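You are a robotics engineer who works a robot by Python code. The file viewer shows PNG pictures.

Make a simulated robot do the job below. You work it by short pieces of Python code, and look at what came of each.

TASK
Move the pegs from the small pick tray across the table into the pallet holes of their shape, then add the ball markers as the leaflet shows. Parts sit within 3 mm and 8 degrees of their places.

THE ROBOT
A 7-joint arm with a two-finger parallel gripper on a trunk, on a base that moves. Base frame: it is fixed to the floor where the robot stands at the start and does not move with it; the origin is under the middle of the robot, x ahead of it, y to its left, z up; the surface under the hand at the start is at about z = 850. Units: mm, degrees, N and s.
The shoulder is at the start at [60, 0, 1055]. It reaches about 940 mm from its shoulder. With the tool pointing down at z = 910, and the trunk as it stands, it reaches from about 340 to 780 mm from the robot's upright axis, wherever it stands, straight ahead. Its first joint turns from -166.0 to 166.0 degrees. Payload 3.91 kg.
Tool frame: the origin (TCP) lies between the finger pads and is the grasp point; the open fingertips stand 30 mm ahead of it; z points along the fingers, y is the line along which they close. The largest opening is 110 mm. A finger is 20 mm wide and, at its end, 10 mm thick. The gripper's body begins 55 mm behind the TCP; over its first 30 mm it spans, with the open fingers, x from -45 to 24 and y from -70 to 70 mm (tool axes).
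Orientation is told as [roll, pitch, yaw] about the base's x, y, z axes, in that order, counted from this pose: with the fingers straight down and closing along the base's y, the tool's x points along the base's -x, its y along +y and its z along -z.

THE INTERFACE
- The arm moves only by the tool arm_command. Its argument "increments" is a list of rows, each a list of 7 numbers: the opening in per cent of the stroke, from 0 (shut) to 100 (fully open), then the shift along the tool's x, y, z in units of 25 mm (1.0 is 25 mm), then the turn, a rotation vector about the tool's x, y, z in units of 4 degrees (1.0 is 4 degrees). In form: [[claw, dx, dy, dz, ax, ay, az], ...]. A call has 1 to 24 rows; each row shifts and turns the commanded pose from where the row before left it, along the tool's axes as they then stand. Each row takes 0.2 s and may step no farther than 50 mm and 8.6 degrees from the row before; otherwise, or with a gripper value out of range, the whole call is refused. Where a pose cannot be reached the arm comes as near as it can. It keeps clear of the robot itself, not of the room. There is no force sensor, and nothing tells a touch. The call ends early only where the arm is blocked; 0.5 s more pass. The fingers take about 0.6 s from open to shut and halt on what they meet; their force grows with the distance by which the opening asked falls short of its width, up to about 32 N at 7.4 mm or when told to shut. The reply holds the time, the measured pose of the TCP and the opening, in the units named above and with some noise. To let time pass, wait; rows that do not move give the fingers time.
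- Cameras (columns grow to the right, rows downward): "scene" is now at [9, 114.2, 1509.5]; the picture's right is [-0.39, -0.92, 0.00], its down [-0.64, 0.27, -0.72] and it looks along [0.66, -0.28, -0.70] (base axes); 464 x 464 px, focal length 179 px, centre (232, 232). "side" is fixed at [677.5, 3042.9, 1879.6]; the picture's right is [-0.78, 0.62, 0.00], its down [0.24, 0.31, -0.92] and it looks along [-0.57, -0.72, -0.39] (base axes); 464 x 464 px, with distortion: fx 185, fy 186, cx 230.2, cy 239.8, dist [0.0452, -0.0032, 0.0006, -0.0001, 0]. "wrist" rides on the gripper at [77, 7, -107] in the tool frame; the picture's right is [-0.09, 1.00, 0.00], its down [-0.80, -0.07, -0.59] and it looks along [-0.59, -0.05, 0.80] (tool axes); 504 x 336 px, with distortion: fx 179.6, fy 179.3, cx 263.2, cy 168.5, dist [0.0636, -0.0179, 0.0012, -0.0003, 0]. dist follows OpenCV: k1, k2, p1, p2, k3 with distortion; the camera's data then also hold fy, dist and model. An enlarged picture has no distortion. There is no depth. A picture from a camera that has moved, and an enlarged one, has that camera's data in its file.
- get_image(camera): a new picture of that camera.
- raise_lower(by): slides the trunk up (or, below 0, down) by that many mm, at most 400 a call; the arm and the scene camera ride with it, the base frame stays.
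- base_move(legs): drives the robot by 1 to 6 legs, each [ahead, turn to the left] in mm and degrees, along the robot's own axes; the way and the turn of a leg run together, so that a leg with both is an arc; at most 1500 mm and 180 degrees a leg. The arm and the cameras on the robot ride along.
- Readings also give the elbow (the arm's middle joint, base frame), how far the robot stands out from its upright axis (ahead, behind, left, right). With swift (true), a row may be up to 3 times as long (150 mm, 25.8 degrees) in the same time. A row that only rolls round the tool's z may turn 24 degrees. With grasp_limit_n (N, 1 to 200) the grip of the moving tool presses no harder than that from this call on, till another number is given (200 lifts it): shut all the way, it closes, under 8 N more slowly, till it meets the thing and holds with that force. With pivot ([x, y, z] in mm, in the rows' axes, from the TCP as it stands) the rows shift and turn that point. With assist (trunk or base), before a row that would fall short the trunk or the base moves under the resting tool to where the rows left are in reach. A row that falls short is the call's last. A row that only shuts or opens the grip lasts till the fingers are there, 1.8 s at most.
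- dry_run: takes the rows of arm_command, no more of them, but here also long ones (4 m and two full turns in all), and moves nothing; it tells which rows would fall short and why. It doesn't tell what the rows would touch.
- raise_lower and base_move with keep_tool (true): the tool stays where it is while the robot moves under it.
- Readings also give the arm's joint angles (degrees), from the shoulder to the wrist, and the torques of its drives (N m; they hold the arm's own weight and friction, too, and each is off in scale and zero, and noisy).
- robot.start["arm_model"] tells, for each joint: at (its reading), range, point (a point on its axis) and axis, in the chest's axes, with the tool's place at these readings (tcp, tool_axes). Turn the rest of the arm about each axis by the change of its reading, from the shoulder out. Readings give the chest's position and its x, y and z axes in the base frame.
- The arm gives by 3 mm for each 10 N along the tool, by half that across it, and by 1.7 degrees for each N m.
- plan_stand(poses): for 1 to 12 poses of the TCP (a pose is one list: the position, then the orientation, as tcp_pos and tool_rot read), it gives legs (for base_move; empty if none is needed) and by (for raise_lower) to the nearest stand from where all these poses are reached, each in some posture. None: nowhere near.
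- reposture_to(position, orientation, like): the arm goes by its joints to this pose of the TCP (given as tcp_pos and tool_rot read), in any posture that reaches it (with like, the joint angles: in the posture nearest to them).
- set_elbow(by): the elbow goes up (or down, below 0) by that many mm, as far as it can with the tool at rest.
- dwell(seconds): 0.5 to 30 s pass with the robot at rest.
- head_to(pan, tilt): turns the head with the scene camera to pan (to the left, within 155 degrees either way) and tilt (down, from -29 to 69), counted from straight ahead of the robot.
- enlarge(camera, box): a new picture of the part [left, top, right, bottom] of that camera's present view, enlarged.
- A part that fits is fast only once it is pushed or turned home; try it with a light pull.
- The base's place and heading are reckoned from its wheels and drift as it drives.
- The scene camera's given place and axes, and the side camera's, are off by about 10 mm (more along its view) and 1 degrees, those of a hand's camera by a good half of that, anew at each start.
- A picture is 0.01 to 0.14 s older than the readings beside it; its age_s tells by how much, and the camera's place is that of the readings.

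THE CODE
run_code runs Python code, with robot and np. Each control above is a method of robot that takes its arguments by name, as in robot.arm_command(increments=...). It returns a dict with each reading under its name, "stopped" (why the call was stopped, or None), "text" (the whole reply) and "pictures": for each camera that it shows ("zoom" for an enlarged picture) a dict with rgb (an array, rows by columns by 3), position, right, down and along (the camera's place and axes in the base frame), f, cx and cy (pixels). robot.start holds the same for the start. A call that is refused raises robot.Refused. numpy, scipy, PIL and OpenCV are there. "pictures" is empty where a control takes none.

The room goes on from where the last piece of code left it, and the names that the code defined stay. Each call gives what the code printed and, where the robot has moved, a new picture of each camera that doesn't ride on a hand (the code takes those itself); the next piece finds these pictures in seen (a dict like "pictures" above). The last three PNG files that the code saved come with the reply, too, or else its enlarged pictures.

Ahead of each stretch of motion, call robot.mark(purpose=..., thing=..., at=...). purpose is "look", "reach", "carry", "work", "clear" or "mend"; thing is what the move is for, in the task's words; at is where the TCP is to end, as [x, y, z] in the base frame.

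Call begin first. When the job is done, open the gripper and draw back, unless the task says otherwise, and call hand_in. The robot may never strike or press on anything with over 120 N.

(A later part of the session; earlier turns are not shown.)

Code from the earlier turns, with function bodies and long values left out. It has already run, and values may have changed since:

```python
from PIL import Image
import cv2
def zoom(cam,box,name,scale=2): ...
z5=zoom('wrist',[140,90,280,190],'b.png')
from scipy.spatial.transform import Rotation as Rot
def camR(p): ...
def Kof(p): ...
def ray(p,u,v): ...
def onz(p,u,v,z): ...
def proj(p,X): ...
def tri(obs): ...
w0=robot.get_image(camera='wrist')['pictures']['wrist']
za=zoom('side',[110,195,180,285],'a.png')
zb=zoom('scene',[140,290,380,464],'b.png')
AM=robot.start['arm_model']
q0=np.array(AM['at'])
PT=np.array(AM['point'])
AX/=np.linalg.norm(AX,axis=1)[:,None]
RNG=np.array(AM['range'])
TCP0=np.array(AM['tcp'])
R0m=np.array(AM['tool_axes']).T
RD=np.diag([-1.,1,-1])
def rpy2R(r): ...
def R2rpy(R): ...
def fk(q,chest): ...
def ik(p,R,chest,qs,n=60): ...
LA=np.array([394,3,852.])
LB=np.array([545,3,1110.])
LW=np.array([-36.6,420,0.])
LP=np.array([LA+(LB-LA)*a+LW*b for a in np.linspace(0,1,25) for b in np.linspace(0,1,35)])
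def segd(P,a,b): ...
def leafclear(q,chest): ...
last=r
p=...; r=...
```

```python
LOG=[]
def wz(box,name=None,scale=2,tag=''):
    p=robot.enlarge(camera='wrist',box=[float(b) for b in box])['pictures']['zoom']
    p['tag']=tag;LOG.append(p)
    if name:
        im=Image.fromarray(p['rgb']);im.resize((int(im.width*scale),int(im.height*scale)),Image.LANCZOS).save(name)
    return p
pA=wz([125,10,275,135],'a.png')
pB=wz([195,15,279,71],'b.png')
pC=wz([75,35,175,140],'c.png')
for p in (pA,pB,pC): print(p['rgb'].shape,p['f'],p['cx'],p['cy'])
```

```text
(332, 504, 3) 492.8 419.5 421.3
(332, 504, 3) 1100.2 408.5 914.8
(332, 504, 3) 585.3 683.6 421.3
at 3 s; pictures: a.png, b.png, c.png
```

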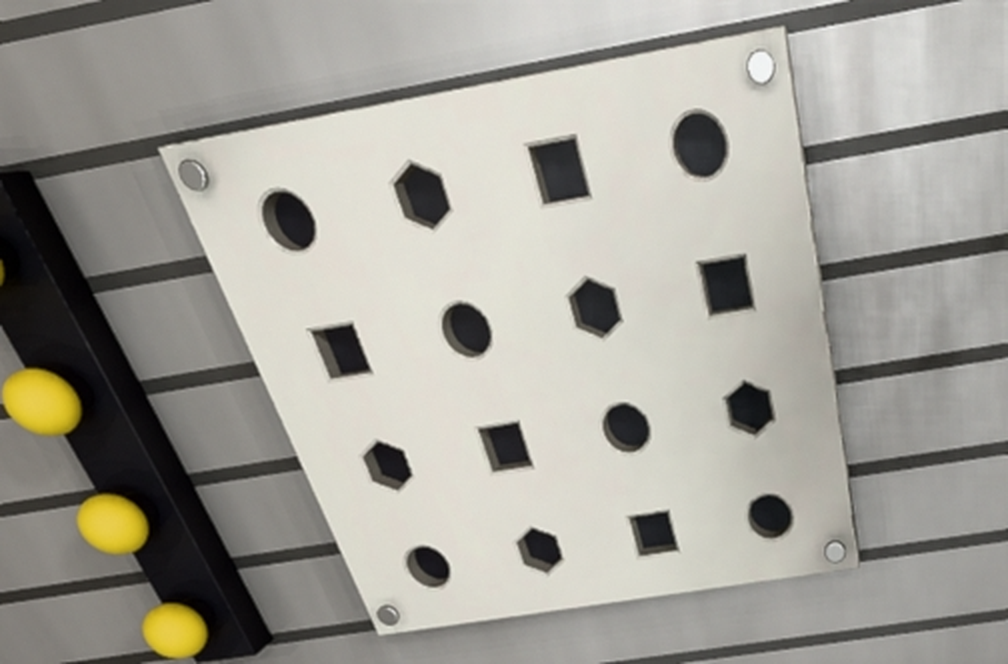

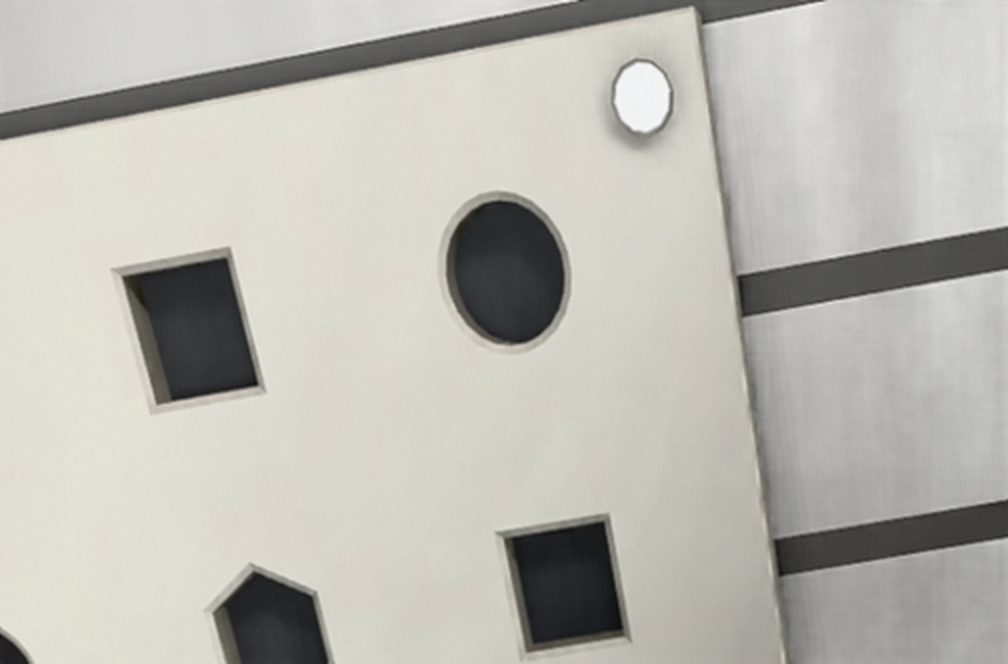

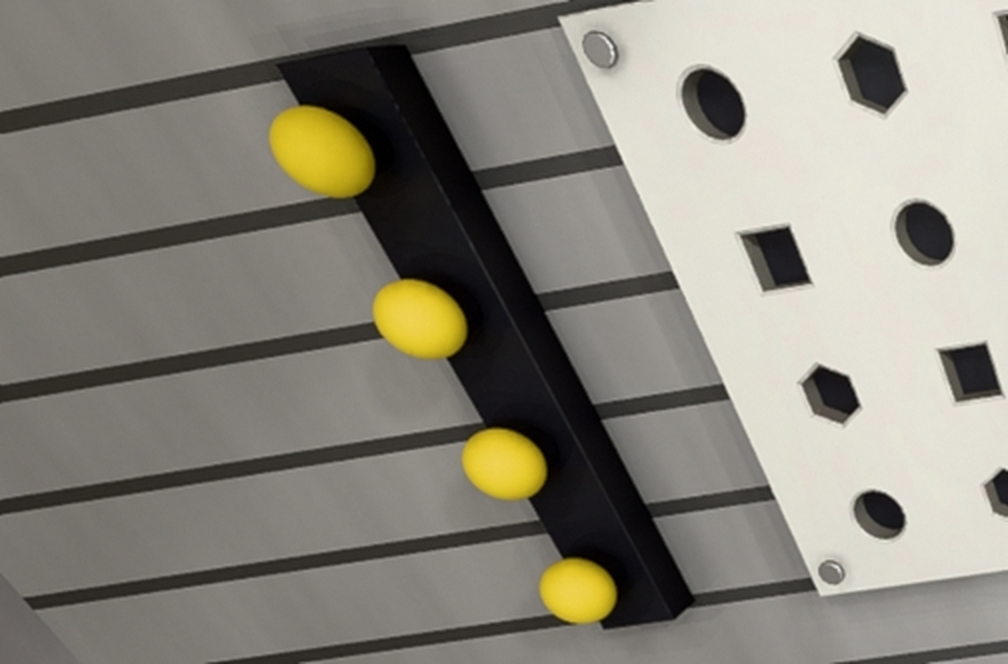

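```python
def shot(pts=None,box=None,cam='wrist',tag='',F=None,mag=6,pad=4):
    base=robot.get_image(camera=cam)['pictures'][cam]
    H,W=base['rgb'].shape[:2]
    if box is None:
        uv=proj(base,pts);box=[uv[:,0].min()-pad,uv[:,1].min()-pad,uv[:,0].max()+pad,uv[:,1].max()+pad]
    l,t,r_,b=max(0,box[0]),max(0,box[1]),min(W,box[2]),min(H,box[3])
    tw,th=W/mag,H/mag
    nx=max(1,int(np.ceil((r_-l-tw)/(tw*0.8)))+1);ny=max(1,int(np.ceil((b-t-th)/(th*0.8)))+1)
    xs=np.linspace(l,r_-tw,nx) if nx>1 else [np.clip((l+r_-tw)/2,0,W-tw)]
    ys=np.linspace(t,b-th,ny) if ny>1 else [np.clip((t+b-th)/2,0,H-th)]
    T=[robot.enlarge(camera=cam,box=[int(round(x)),int(round(y)),int(round(x)+tw),int(round(y)+th)])['pictures']['zoom'] for y in ys for x in xs]
    F=F or base['f']*mag
    ext=np.array([[(-p['cx'])/p['f'],(-p['cy'])/p['f'],(p['rgb'].shape[1]-p['cx'])/p['f'],(p['rgb'].shape[0]-p['cy'])/p['f']] for p in T])
    x0,y0,x1,y1=ext[:,0].min(),ext[:,1].min(),ext[:,2].max(),ext[:,3].max()
    w,h=int((x1-x0)*F),int((y1-y0)*F);cx,cy=-x0*F,-y0*F
    acc=np.zeros((h,w,3),np.float32);ws=np.zeros((h,w),np.float32)
    for p in T:
        s=F/p['f'];M=np.array([[s,0,cx-s*p['cx']],[0,s,cy-s*p['cy']]])
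        hh,ww=p['rgb'].shape[:2]
        wt=np.outer(np.minimum(np.arange(hh),np.arange(hh)[::-1]),np.minimum(np.arange(ww),np.arange(ww)[::-1])).astype(np.float32)**2
        a=cv2.warpAffine(p['rgb'].astype(np.float32),M,(w,h),flags=cv2.INTER_CUBIC,borderMode=cv2.BORDER_REPLICATE);k=cv2.warpAffine(wt,M,(w,h))
        acc+=a*k[...,None];ws+=k
    out=dict(rgb=np.clip(acc/np.maximum(ws,1e-6)[...,None],0,255).astype(np.uint8),f=F,cx=cx,cy=cy,tag=tag,cam=cam)
    for k in ('position','right','down','along'): out[k]=np.array(T[0][k])
    LOG.append(out);return out
def boxpts(x0,x1,y0,y1,z0,z1): return [[x,y,z] for x in (x0,x1) for y in (y0,y1) for z in (z0,z1)]
def ortho(p,z,x0,x1,y0,y1,res=0.25,grid=0):
    # plan view: up = +x, left = +y
    xs=np.arange(x1,x0,-res);ys=np.arange(y1,y0,-res)
    X,Y=np.meshgrid(xs,ys,indexing='ij')
    c=(np.stack([X,Y,np.full_like(X,z)],-1)-p['position'])@camR(p)
    u=(c[...,0]/c[...,2]*p['f']+p['cx']).astype(np.float32);v=(c[...,1]/c[...,2]*p['f']+p['cy']).astype(np.float32)
    im=cv2.remap(p['rgb'],u,v,cv2.INTER_CUBIC)
    if grid:
        for x in np.arange(np.ceil(x0/grid)*grid,x1,grid):
            i=int(round((x1-x)/res));cv2.line(im,(0,i),(12,i),(255,0,0),1);cv2.putText(im,str(int(x)),(14,i+4),0,0.4,(255,0,0),1)
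        for y in np.arange(np.ceil(y0/grid)*grid,y1,grid):
            j=int(round((y1-y)/res));cv2.line(im,(j,0),(j,12),(255,0,0),1);cv2.putText(im,str(int(y)),(j-12,24),0,0.4,(255,0,0),1)
    return im
def save(im,name,s=1):
    if isinstance(im,dict): im=im['rgb']
    I=Image.fromarray(im)
    if s!=1:I=I.resize((int(I.width*s),int(I.height*s)),Image.LANCZOS)
    I.save(name)
P1=shot(boxpts(435,650,-480,-150,868,900),tag='pallet1')
T1=shot(boxpts(640,840,-70,245,855,916),tag='tray1')
print(P1['rgb'].shape)
save(ortho(P1,868,425,650,-420,-150,0.25,20),'a.png')
save(T1,'b.png')
```

```text
(787, 1173, 3)
at 3 s; pictures: a.png, b.png
```

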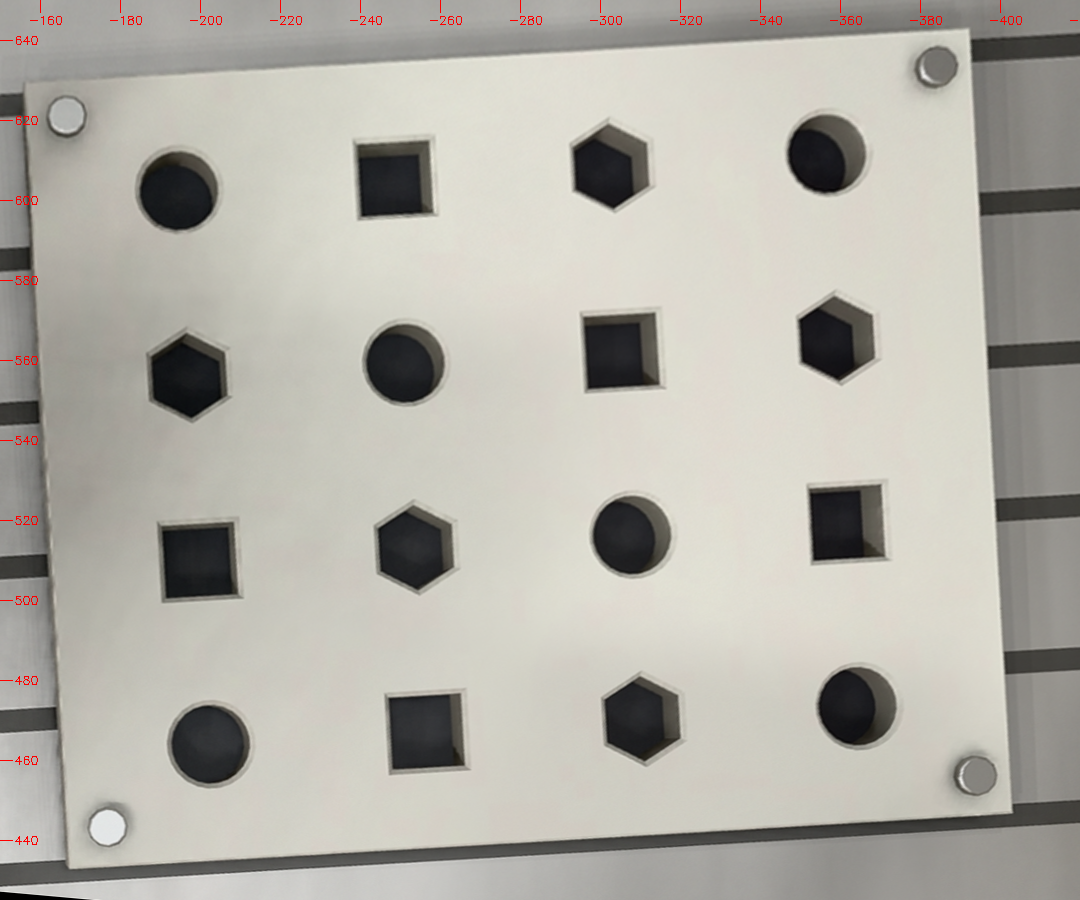

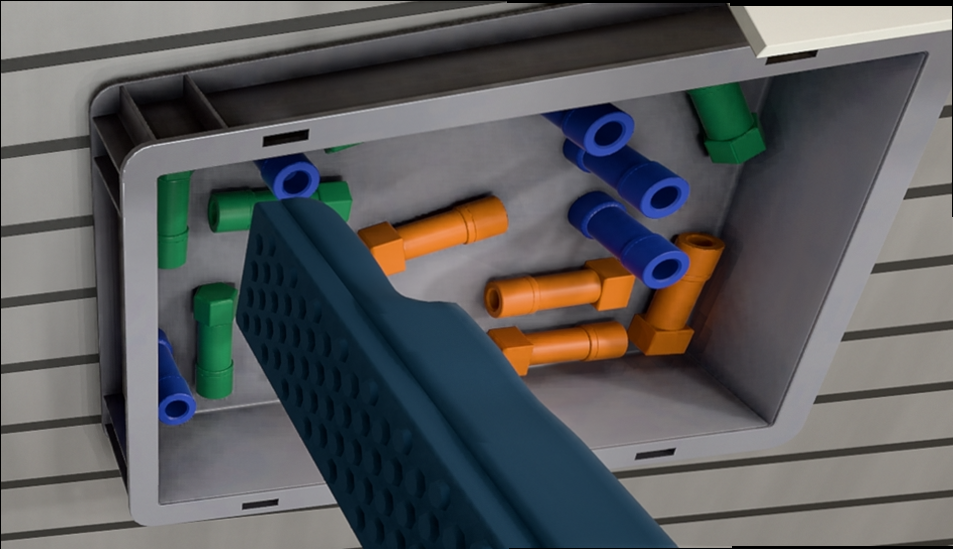

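```python
CP=np.array([537.5,-155.6,1208.2]);CR=rpy2R([0,0,0.1]);CO=100.
QH=[]
def mkpath(wps,v=42,w=7.5,blend=40,ease=True,p0=None,R0=None,o0=None):
    # wps: list of (p,R,open%); returns sampled poses, corners rounded
    P=[np.array(CP if p0 is None else p0,float)];Rs=[CR if R0 is None else R0];O=[CO if o0 is None else o0]
    for p,R,o in wps:
        P.append(P[-1] if p is None else np.array(p,float));Rs.append(Rs[-1] if R is None else R);O.append(O[-1] if o is None else o)
    n=len(P)-1
    rv=[Rot.from_matrix(Rs[i].T@Rs[i+1]).as_rotvec() for i in range(n)]
    L=[max(np.linalg.norm(P[i+1]-P[i])/v,np.degrees(np.linalg.norm(rv[i]))/w,1e-3) for i in range(n)]
    S=np.r_[0,np.cumsum(L)]
    def lin(s):
        i=min(n-1,max(0,np.searchsorted(S,s,side='right')-1));t=(s-S[i])/L[i]
        return P[i]+(P[i+1]-P[i])*t,Rs[i]@Rot.from_rotvec(rv[i]*t).as_matrix(),O[i]+(O[i+1]-O[i])*t
    def sl(A,B,t): return A@Rot.from_rotvec(Rot.from_matrix(A.T@B).as_rotvec()*t).as_matrix()
    def at(s):
        for i in range(1,n):
            b=min(blend/v,L[i-1]*0.45,L[i]*0.45)
            if abs(s-S[i])<b:
                t=(s-S[i]+b)/(2*b);A=lin(S[i]-b);B=lin(S[i]+b)
                return (1-t)**2*A[0]+2*t*(1-t)*P[i]+t*t*B[0],sl(sl(A[1],Rs[i],t),sl(Rs[i],B[1],t),t),lin(s)[2]
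        return lin(s)
    T=S[-1]
    if ease and T>1.0:
        N=int(np.ceil(T+1.0));wt=np.ones(N);wt[0]=wt[-1]=0.5
    else:
        N=int(np.ceil(T-1e-6));wt=np.ones(max(N,1))
    ss=np.cumsum(wt)/wt.sum()*T
    return [at(min(s,T)) for s in ss]
def torows(poses,p0=None,R0=None):
    p=CP if p0 is None else p0;R=CR if R0 is None else R0;rows=[]
    for P,Rn,o in poses:
        rows.append([float(np.clip(o,0,100))]+list(map(float,R.T@(P-p)/25))+list(map(float,np.degrees(Rot.from_matrix(R.T@Rn).as_rotvec())/4)))
        p,R=P,Rn
    return rows
def run(poses,quiet=False,**kw):
    global CP,CR,CO,last
    nch=int(np.ceil(len(poses)/24));sz=int(np.ceil(len(poses)/nch))
    for k in range(0,len(poses),sz):
        ch=poses[k:k+sz]
        r=robot.arm_command(increments=torows(ch),**kw);last=r
        CP,CR,CO=ch[-1]
        Rm=rpy2R(r['tool_rot']);e=np.array(r['tcp_pos'])-CP;er=np.degrees(Rot.from_matrix(Rm@CR.T).as_rotvec())
        QH.append(dict(cp=CP.copy(),cr=CR.copy(),r={a:b for a,b in r.items() if a not in('pictures','text')}))
        if not quiet or r['stopped']:
            print('t',r['time_s'],'tcp',r['tcp_pos'],'err',e,er,'w',r['gripper_width'],'q',np.round(r['joint angles']),'chest',r['chest position'][2],'stop',r['stopped'])
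        if r['stopped']:
            print(r['text']);raise RuntimeError('stopped')
    return r
def go(*wps,v=42,w=7.5,blend=40,ease=True,**kw): return run(mkpath(wps,v,w,blend,ease),**kw)
def simpath(poses,q=None):
    q=np.array(last['joint angles'] if q is None else q);ch=np.array(last['chest position']);m=np.full(4,1e9);em=0;qs=[]
    for P,R,o in poses:
        q,e=ik(P,R,ch,q);m=np.minimum(m,leafclear(q,ch));em=max(em,e);qs.append(q)
    qs=np.array(qs);print('sim: leaflet clearance',m.round(0),'ikerr',round(em,1),'q end',q.round(0),'limit margin',np.minimum(qs-RNG[:,0],RNG[:,1]-qs).min(0).round(0))
    return q
path=mkpath([([700,-60,1170],None,70),([757,85,1020],rpy2R([0,0,0]),30)],blend=100)
simpath(path)
print(robot.dry_run(increments=torows(path))['text'])
robot.mark(purpose='reach',thing='blue peg in the pick tray',at=[757,85,1020])
r=run(path)
print(r['text'],r['pictures'].keys())
T2=shot(boxpts(640,840,-70,245,855,916),tag='tray2')
print(T2['position'],T2['rgb'].shape)
save(T2,'a.png',0.7)
save(ortho(T2,863,630,850,-75,250,0.28,20),'b.png')
```

```text
sim: leaflet clearance [203. 158. 133. 113.] ikerr 0.0 q end [-4. 39.  7. 87. -5. 55. 12.] limit margin [143.  79. 140.  38. 159.  47. 150.]
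every row is in reach
t 5.5 tcp [758.3, 85.6, 1019.6] err [ 1.3  0.6 -0.4] [-0.2  0.1 -0.4] w 33.1 q [-5. 39.  6. 87. -4. 55. 12.] chest 1124.2 stop None
time_s: 5.5
tcp_pos: [758.3, 85.6, 1019.6]
tool_rot: [-0.2, 0.1, -0.4]
gripper_width: 33.1
joint angles: [-4.9, 38.9, 5.6, 86.7, -4.5, 54.8, 12.2]
joint torques: [-0.13, -20.36, 1.36, -7.26, 0.05, 0.01, 0.09]
elbow: [456.4, 26.6, 1397.2]
joints allow a turn about the tool's z of: [200.0, -220.0]
trunk travel left (down, up): [-570.0, 40.0]
robot x, y, heading: [130.9, 0.1, 0.2]
stands out: [679.0, 250.0, 258.0, 258.0]
chest position: [130.2, -0.6, 1124.2]
chest axes: [[1.0, -0.0016, -0.0001], [0.0016, 1.0, -0.0001], [0.0001, 0.0001, 1.0]]
head pan, tilt: [-22.8, 44.3] dict_keys([])
[ 680.9   91.1 1127. ] (1061, 2388, 3)
at 6 s; pictures: scene, side, a.png, b.png
```

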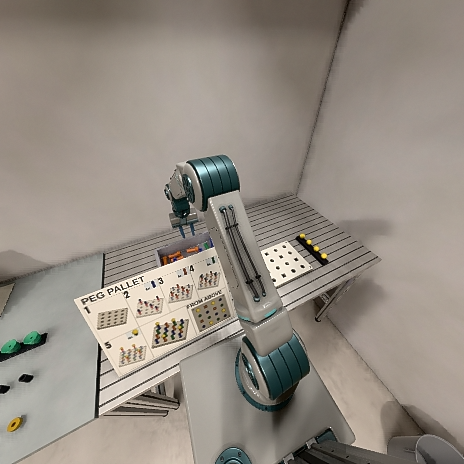

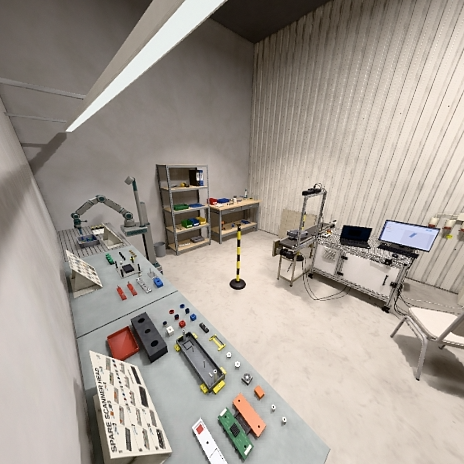

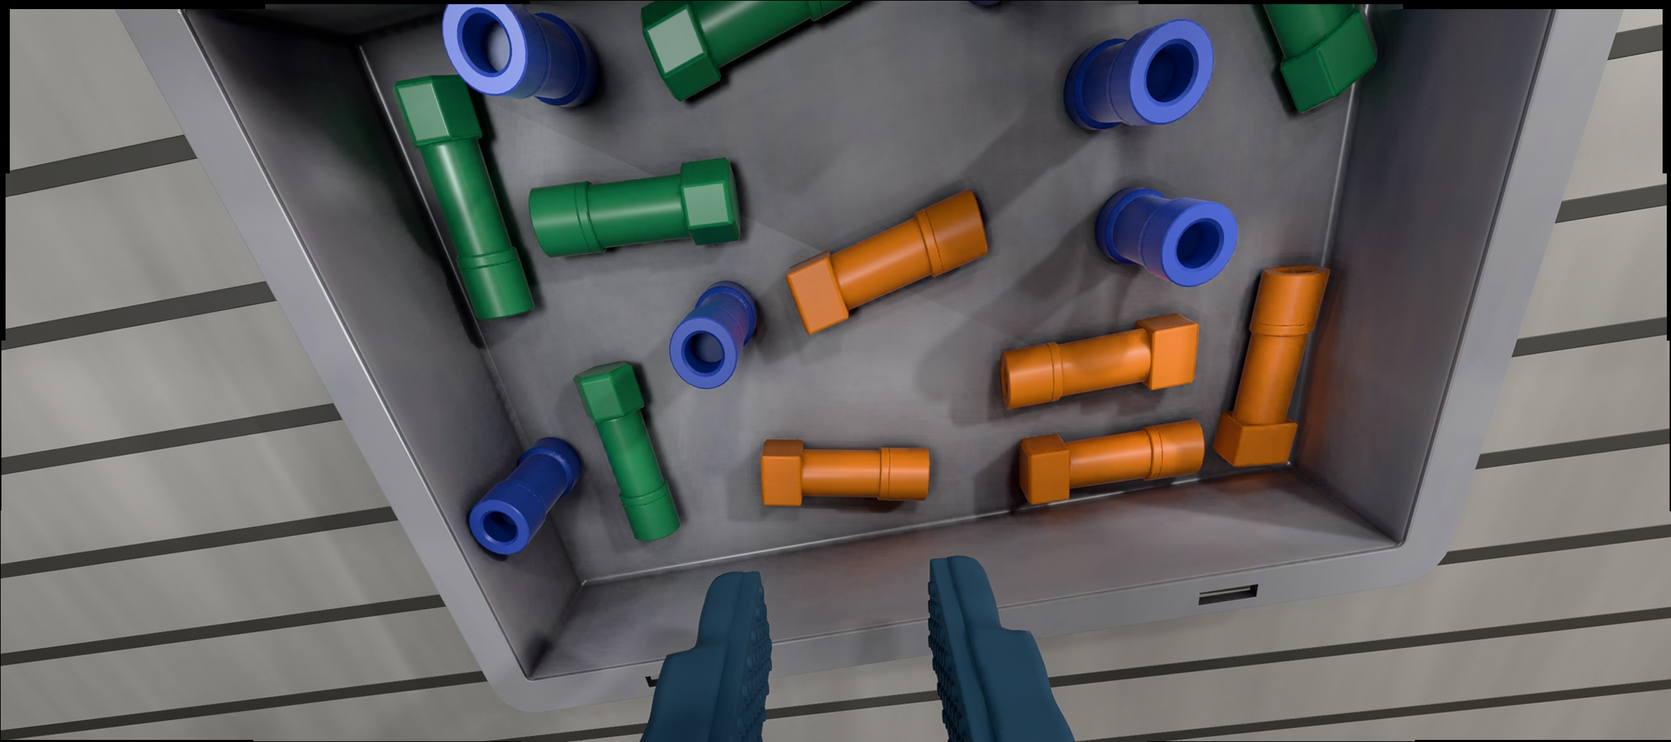

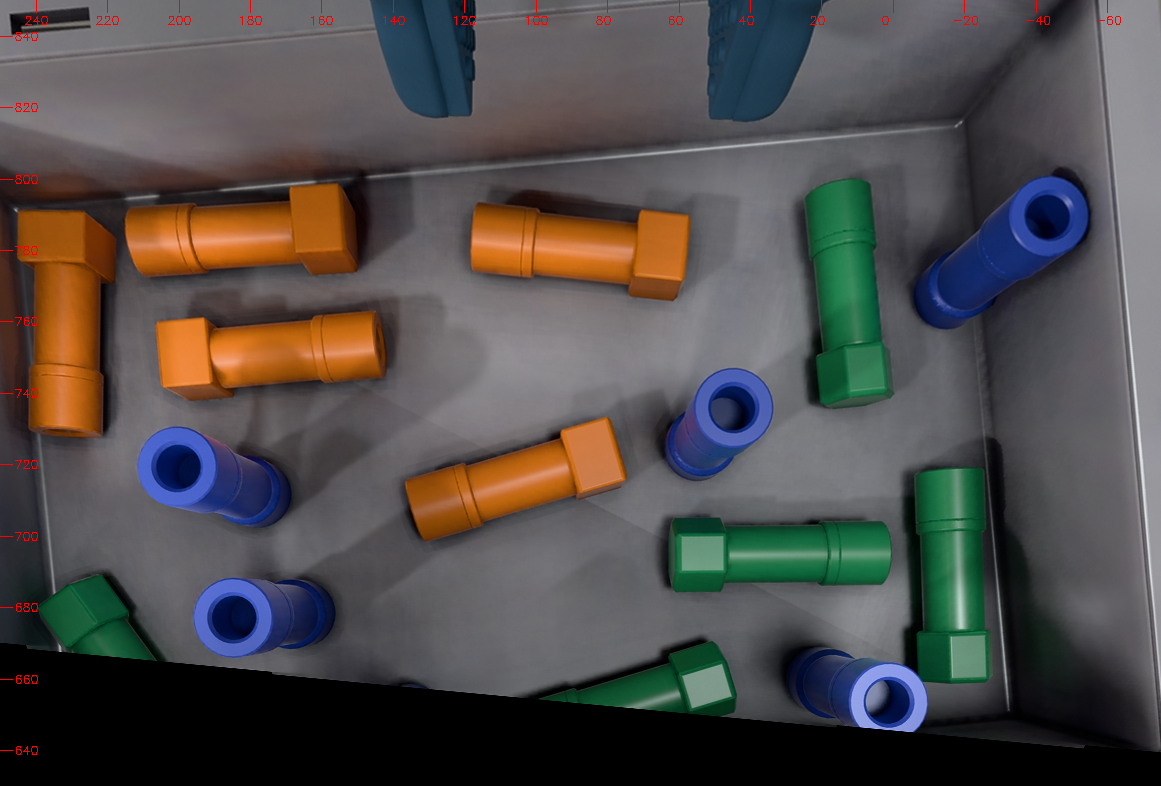

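```python
# nominal mount from the given numbers
MR=np.array([w0['right'],w0['down'],w0['along']]).T; MR=rpy2R([0,0,0.0]).T@camR(w0)
print(MR.T)
print('mount est', rpy2R(last['tool_rot']).T@(T2['position']-np.array(last['tcp_pos'])), (rpy2R(last['tool_rot']).T@camR(T2)).T*1000)
F1=shot(box=[195,125,320,225],tag='fingers33')
S1=shot(boxpts(435,650,-480,-150,850,920),cam='scene',tag='scene pallet')
def toolview(p,Rm=None,tm=None):
    q=dict(p);Rm=MR if Rm is None else Rm;tm=np.array([77.3,6.6,-107.]) if tm is None else tm
    q['position']=tm;q['right'],q['down'],q['along']=Rm.T;return q
def drawl(im,p,A,B,c=(255,0,0),s=1):
    a,b=proj(p,[A,B])*s+(s-1)/2;cv2.line(im,tuple(np.round(a*16).astype(int)),tuple(np.round(b*16).astype(int)),c,1,cv2.LINE_AA,4)
def fingerdraw(p,w,s=1.5,**kw):
    q=toolview(p,**kw);im=cv2.resize(p['rgb'],None,fx=s,fy=s,interpolation=cv2.INTER_CUBIC)
    im=(255*(im/255.)**0.6).astype(np.uint8)
    for sg in(-1,1):
        y=sg*w/2;y2=sg*(w/2+10)
        for A,B in [((10,y,30),(-10,y,30)),((10,y,30),(10,y,-30)),((-10,y,30),(-10,y,-30)),((10,y,30),(10,y2,30)),((10,y2,30),(10,y2,0))]: drawl(im,q,A,B,s=s)
    return im
save(fingerdraw(F1,33.0),'a.png')
save(S1,'b.png',2)
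im=cv2.resize(F1['rgb'],None,fx=1.5,fy=1.5,interpolation=cv2.INTER_CUBIC);save((255*(im/255.)**0.6).astype(np.uint8),'c.png')
```

```text
[[-0.09  1.   -0.  ]
 [-0.8  -0.07 -0.59]
 [-0.59 -0.05  0.8 ]]
mount est [  77.62    4.59 -107.28] [[ -86.69  996.24    0.3 ]
 [-801.45  -69.56 -594.01]
 [-591.75  -51.73  804.46]]
at 6 s; pictures: a.png, b.png, c.png
```

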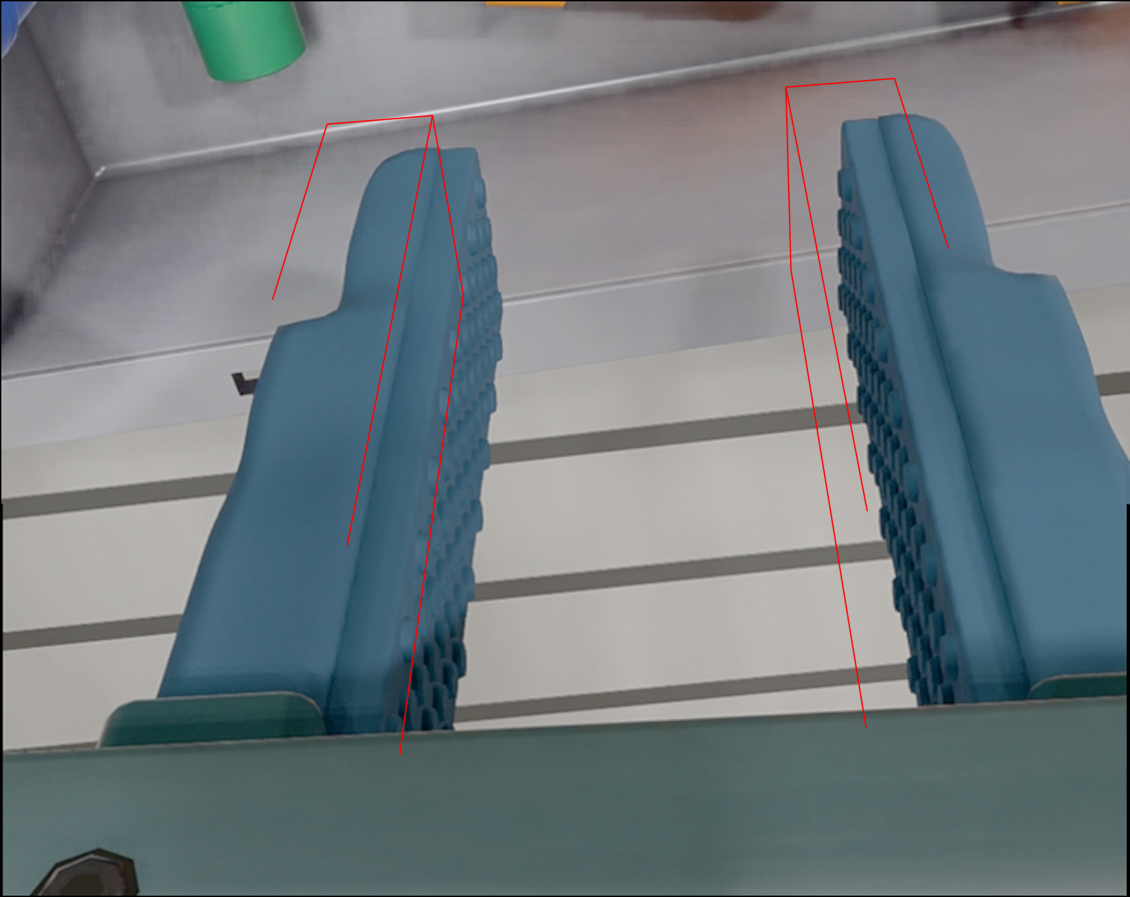

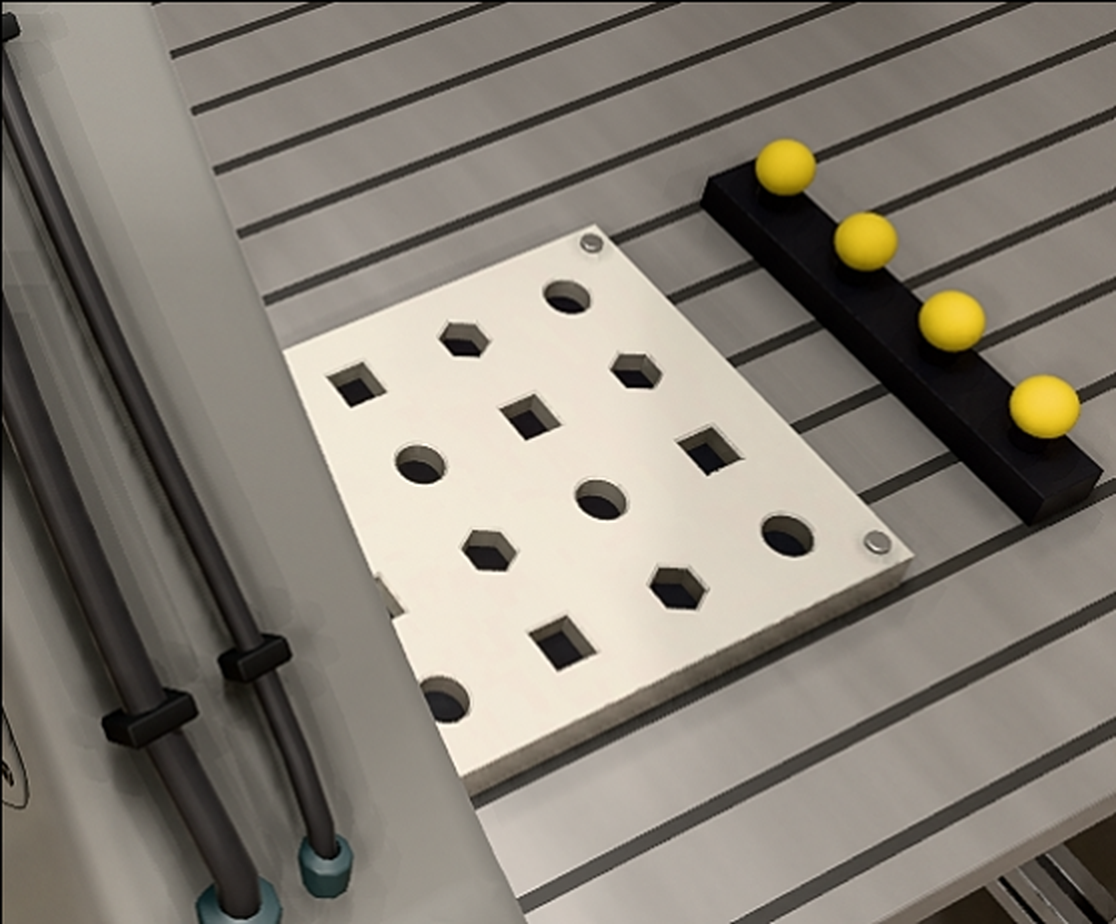

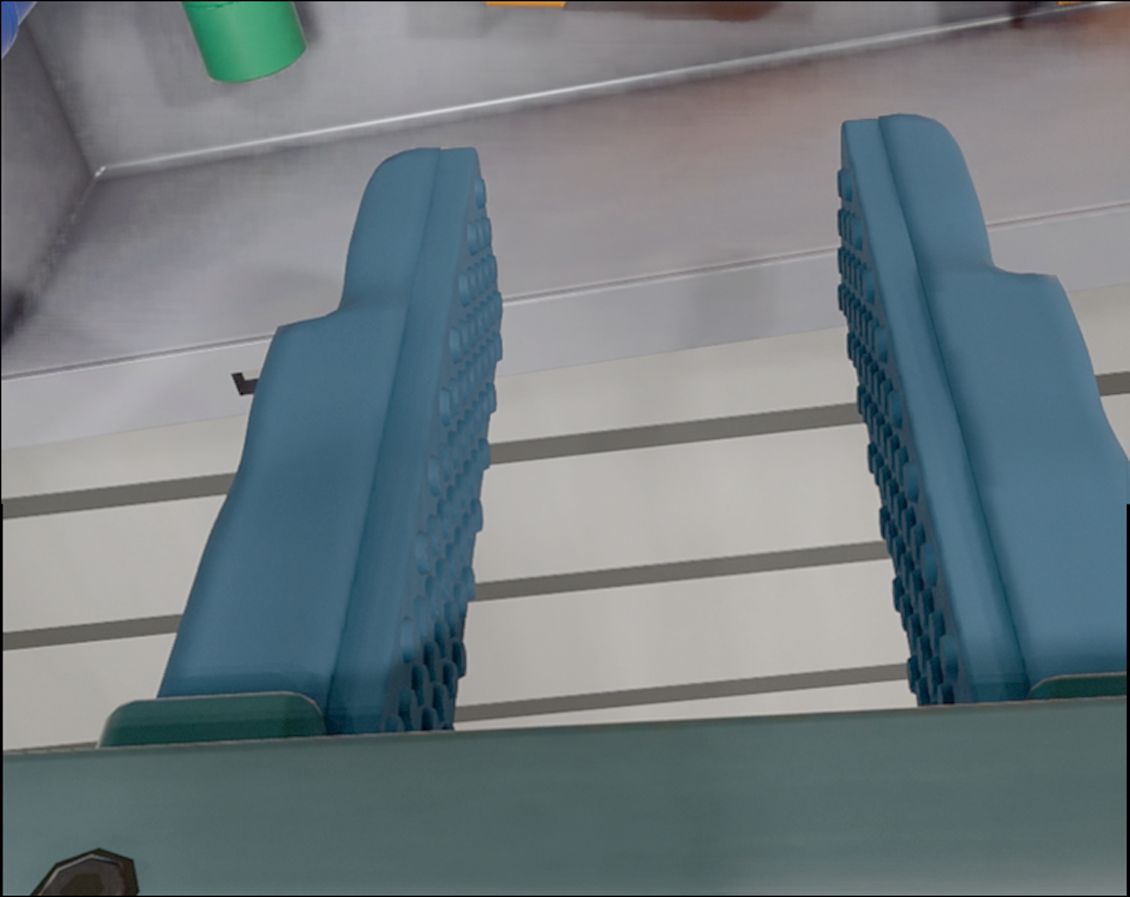

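```python
from scipy.ndimage import map_coordinates, gaussian_filter
def pj(p,X):
    c=(np.asarray(X,float)-p['position'])@camR(p);return np.stack([c[...,0]/c[...,2]*p['f']+p['cx'],c[...,1]/c[...,2]*p['f']+p['cy']],-1)
for n,a,b in [('B1',(296,180),(484,40)),('B2',(177,408),(500,524)),('B4',(665,268),(1200,242)),('B5',(665,197),(1170,72)),
              ('rim in far right',(159,504),(528,679)),('rim in far left',(769,425),(1403,543)),('floor far left',(697,356),(1291,465)),('slot',(655,454),(1228,594))]:
    print(n,tri([(T1,*a),(T2,b[0]/.7,b[1]/.7)]))
print('B6',onz(T1,609,130,913))
for n,a,b in [('a',(717,174),(700,144)),('b',(241,241),(289,219)),('c',(792,518),(770,516))]:
    print(n,tri([(z5,a[0]/2,a[1]/2),(pA,b[0]/2,b[1]/2)]))
def crop(p,X,half,s=2,gamma=1):
    u,v=pj(p,X);M=np.array([[s,0,half*s-s*u],[0,s,half*s-s*v]]);q=dict(p)
    q['rgb']=cv2.warpAffine(p['rgb'],M,(int(2*half*s),int(2*half*s)),flags=cv2.INTER_CUBIC)
    if gamma!=1:q['rgb']=(255*(q['rgb']/255.)**gamma).astype(np.uint8)
    q['f']=p['f']*s;q['cx']=p['cx']*s+M[0,2];q['cy']=p['cy']*s+M[1,2];return q
save(ortho(T2,865,690,810,40,150,0.1,10),'a.png')
save(ortho(T2,865,650,730,-40,70,0.1,10),'b.png')
```

```text
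B1 (array([658.72,  19.91, 917.68]), [0.033344144171109265, 0.03334414417112362])
B2 (array([766.83, -15.36, 918.55]), [1.3160669921852948, 1.3160669921853079])
B4 (array([709.91, 176.27, 922.3 ]), [0.31250459132753444, 0.31250459132749137])
B5 (array([677.31, 164.48, 921.57]), [0.7823927135044825, 0.7823927135045252])
rim in far right (array([817.66, -20.98, 926.84]), [1.3990933246299087, 1.399093324629971])
rim in far left (array([786.2 , 239.36, 937.01]), [0.006495296568835909, 0.006495296568642236])
floor far left (array([776.52, 227.97, 897.21]), [1.8780929439209966, 1.8780929439209617])
slot (array([797.8 , 194.62, 937.97]), [0.30332799176810005, 0.30332799176811553])
B6 [650.28 139.8  913.  ]
a (array([ 463.58, -202.26,  872.6 ]), [0.69386399700118, 0.6938639970011171])
b (array([ 472.68, -362.67,  871.4 ]), [0.6735112285170345, 0.6735112285170507])
c (array([ 600.81, -194.31,  872.75]), [0.5996710755598529, 0.5996710755598269])
at 6 s; pictures: a.png, b.png
```

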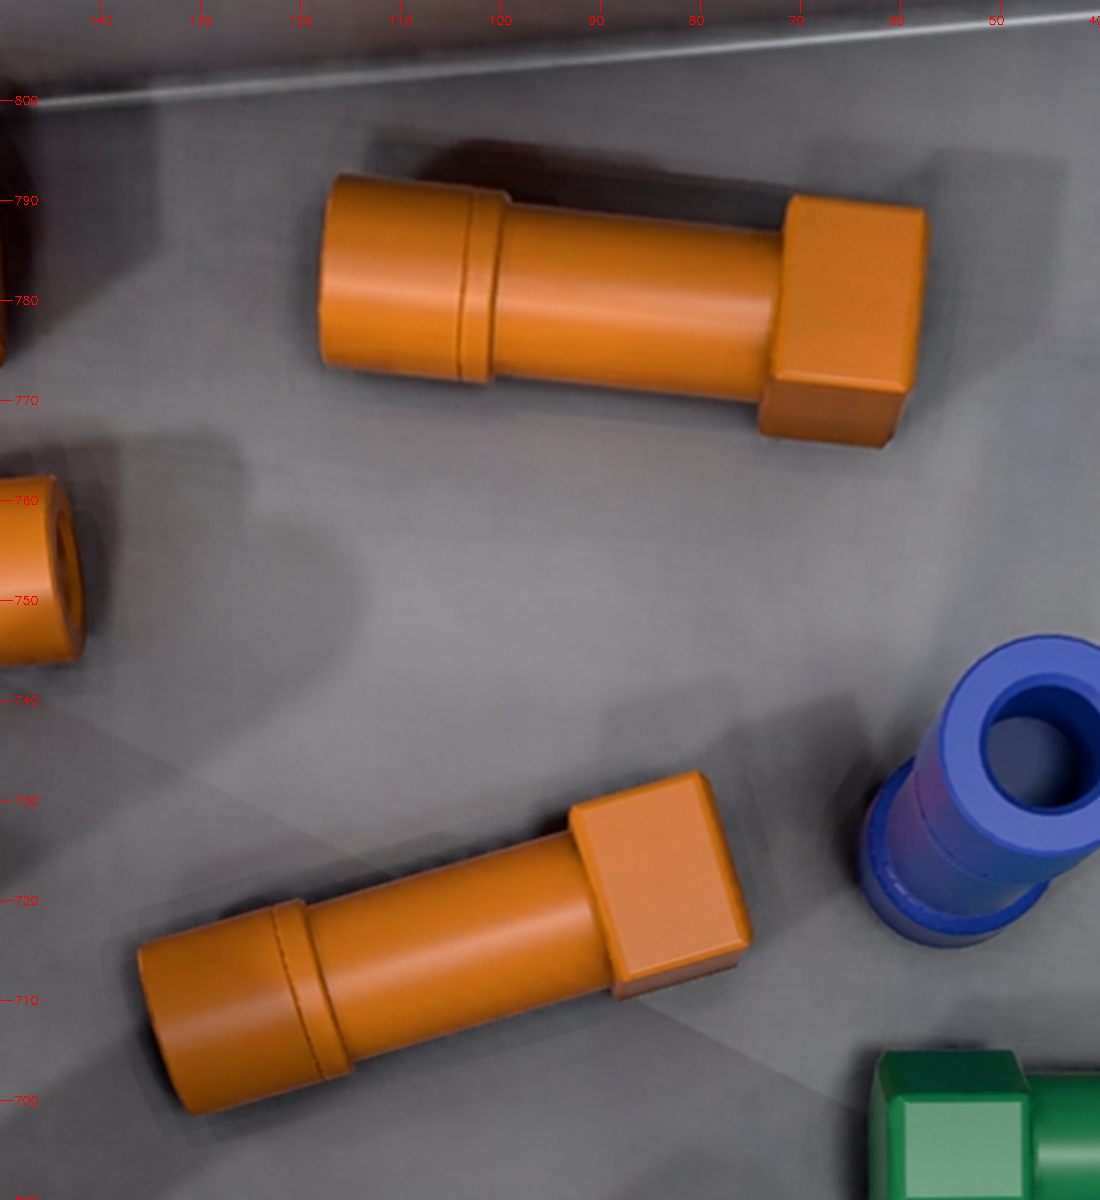

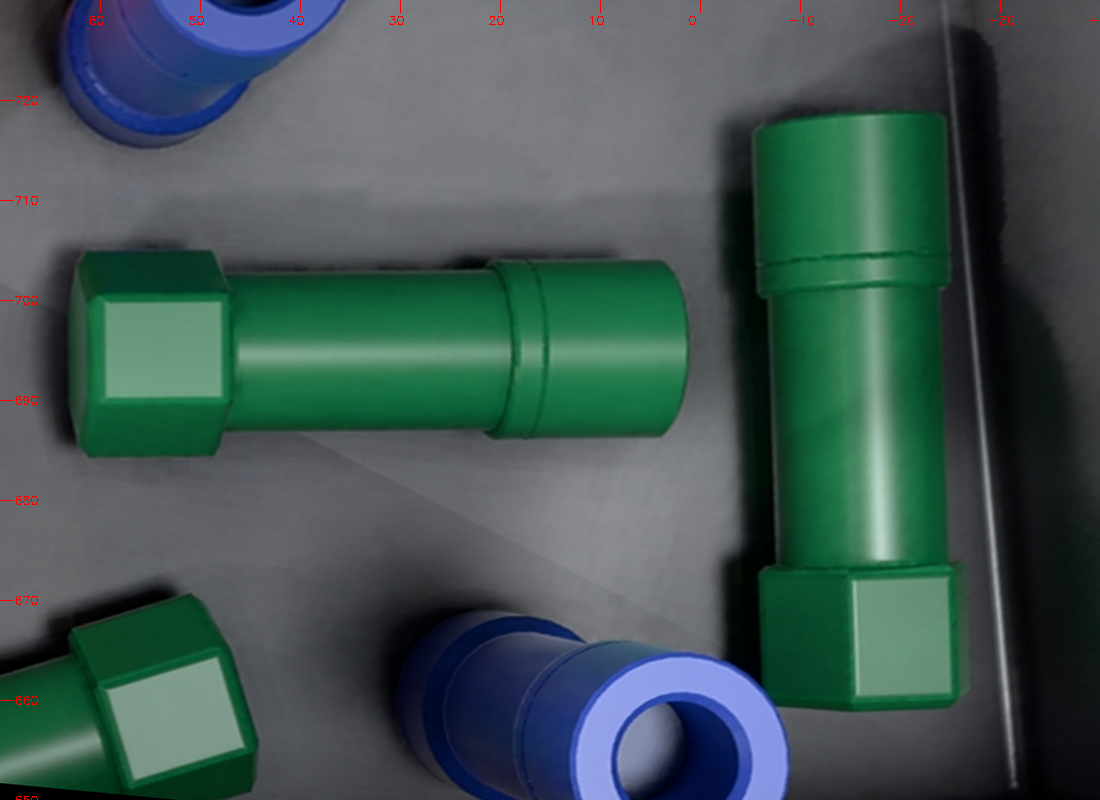

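```python
def planeview(p,O,ex,ey,a0,a1,b0,b1,res=0.4,grid=20):
    A,B=np.meshgrid(np.arange(a0,a1,res),np.arange(b0,b1,res))
    uv=pj(p,np.array(O)+A[...,None]*np.array(ex)+B[...,None]*np.array(ey)).astype(np.float32)
    im=cv2.remap(p['rgb'],uv[...,0],uv[...,1],cv2.INTER_CUBIC)
    if grid:
        ov=im.copy()
        for a in np.arange(np.ceil(a0/grid)*grid,a1,grid):
            j=int(round((a-a0)/res));cv2.line(ov,(j,0),(j,im.shape[0]),(255,0,0),1);cv2.putText(im,str(int(a)),(j+2,12),0,0.4,(255,0,0),1)
        for b in np.arange(np.ceil(b0/grid)*grid,b1,grid):
            i=int(round((b-b0)/res));cv2.line(ov,(0,i),(im.shape[1],i),(255,0,0),1);cv2.putText(im,str(int(b)),(2,i-2),0,0.4,(255,0,0),1)
        im=cv2.addWeighted(im,0.75,ov,0.25,0)
    return im
D2=shot(boxpts(500,850,-60,230,900,1300),cam='side',tag='side hand')
S2=shot(boxpts(640,850,0,170,980,1300),cam='scene',tag='scene hand')
save(planeview(D2,CP,CR[:,0],CR[:,2],-120,280,-290,120),'a.png')
save(S2,'b.png',2)
save(D2,'c.png',2.5)
```

```text
at 6 s; pictures: a.png, b.png, c.png
```

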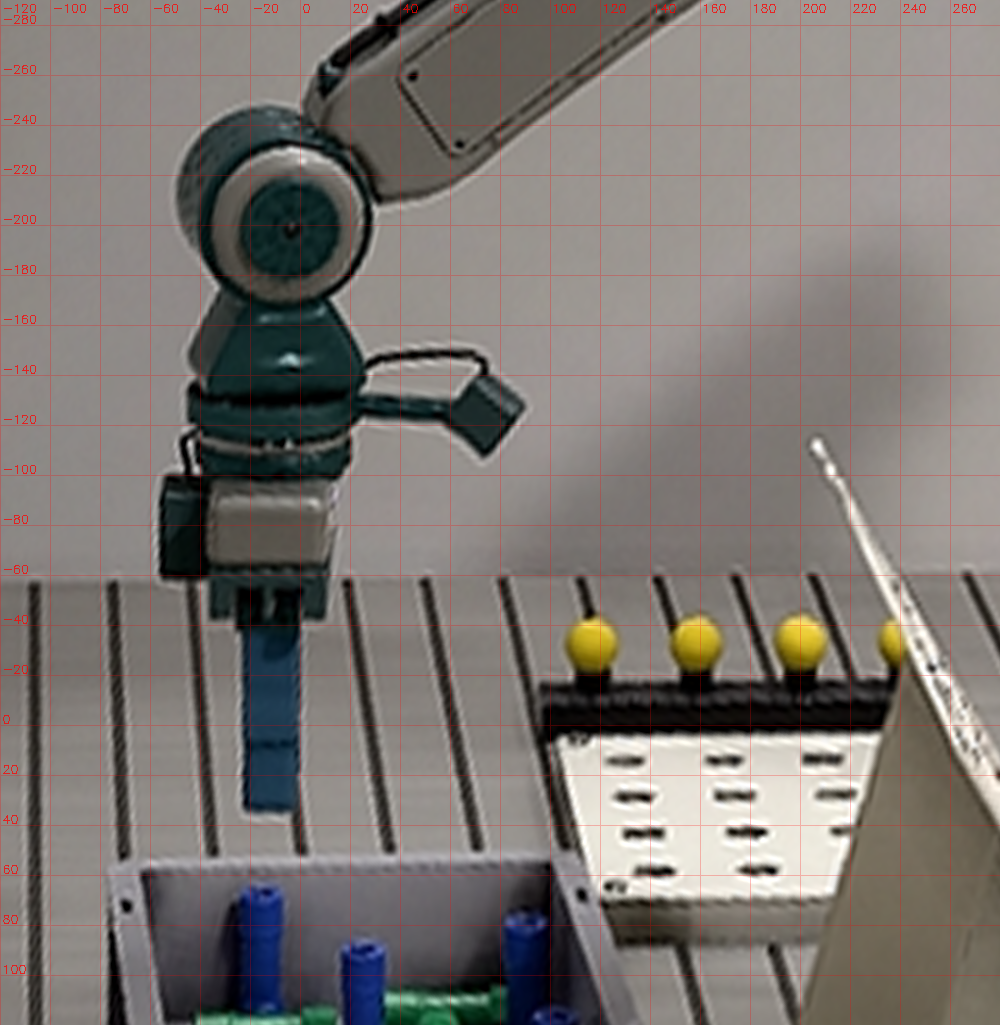

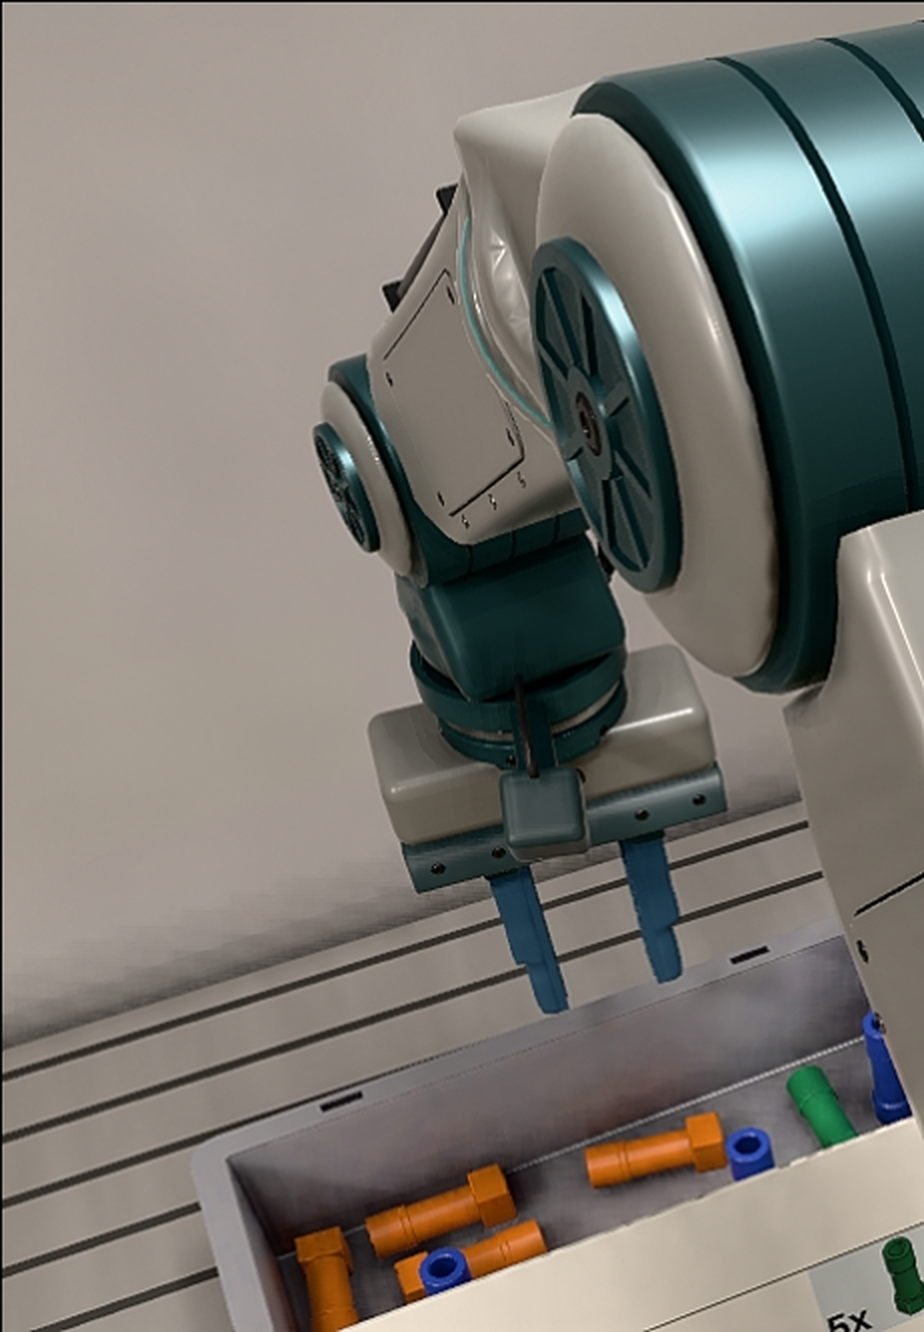

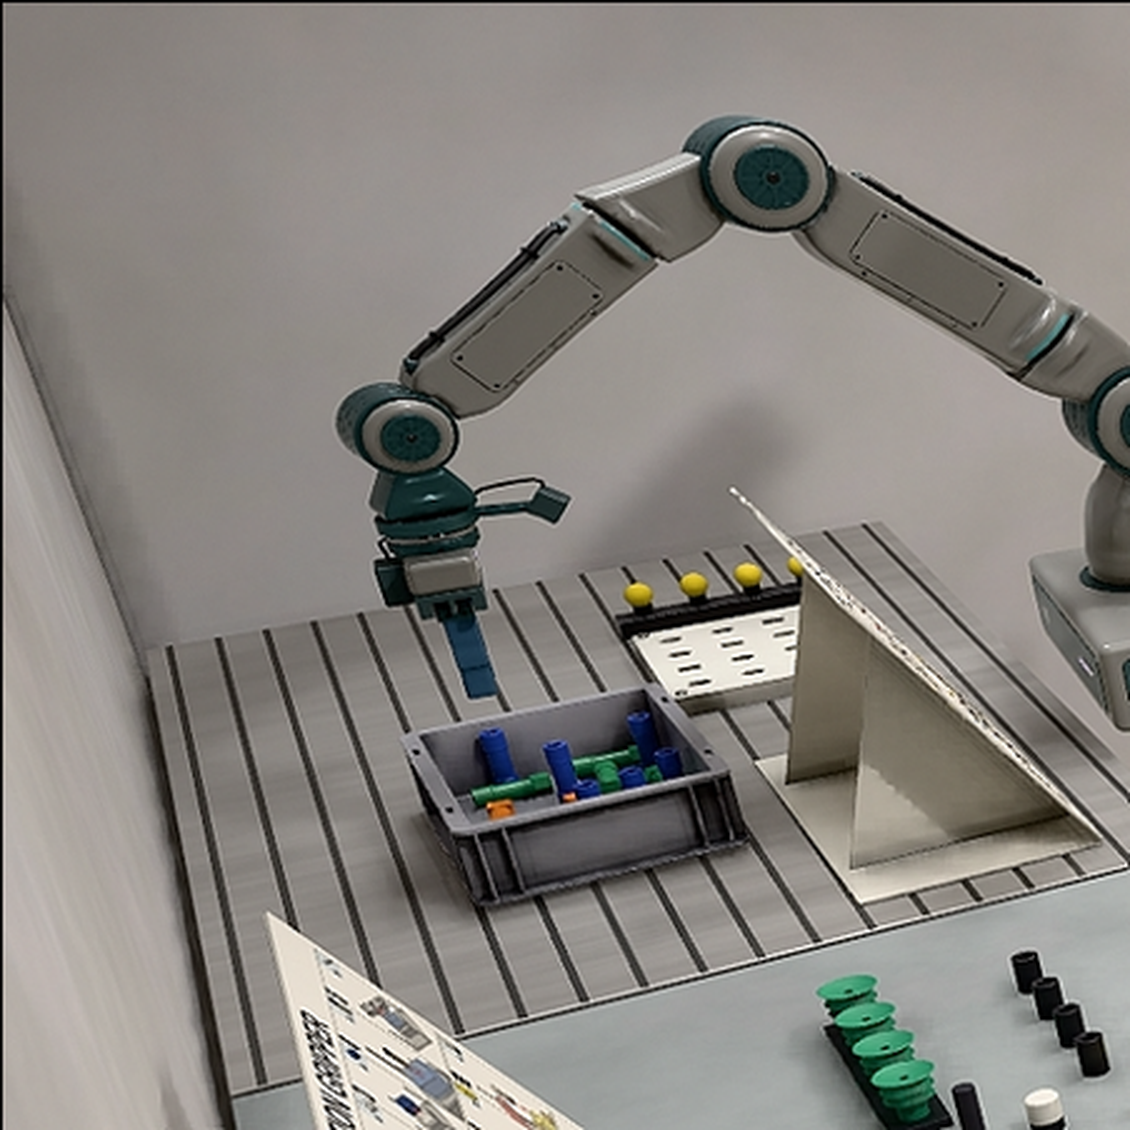

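```python
TM0=np.array([77.3,6.6,-107.]);MR0=camR(dict(right=[-0.0873,0.9962,0.0],down=[-0.8013,-0.0702,-0.5942],along=[-0.5919,-0.0519,0.8043]))
TM=np.array([80.2,2.1,-105.2]);MRc=MR0.copy()
def toolpose(p):
    R=camR(p)@MR0.T;return np.array(p['position'])-R@TM0,R
def withpose(p,t,R):
    q=dict(p);q['position']=np.array(t);q['right'],q['down'],q['along']=R.T;return q
def cor(p,tool=None):
    P,R=toolpose(p) if tool is None else tool
    return withpose(p,P+R@TM,R@MRc)
def intool(p): return withpose(p,TM,MRc)
b3=onz(cor(T2),704/.7,350/.7,920);print(b3)
robot.mark(purpose='reach',thing='blue peg',at=[b3[0],b3[1],930])
go(([b3[0],b3[1],972],None,30))
T3=shot(boxpts(640,800,-60,230,858,925),tag='tray3')
print(toolpose(T3)[0],R2rpy(toolpose(T3)[1]))
save(T3,'a.png',0.6)
save(ortho(cor(T3),920,630,800,-60,220,0.25,20),'b.png')
```

```text
[719.86  50.96 920.  ]
t 6.5 tcp [719.4, 49.9, 972.0] err [-0.46 -1.06  0.  ] [-0.1  0.  -0.4] w 33.1 q [-2. 38.  5. 98. -5. 44. 10.] chest 1124.2 stop None
[719.54  48.94 972.61] [-0.15  0.01 -0.36]
at 7 s; pictures: scene, side, a.png, b.png
```

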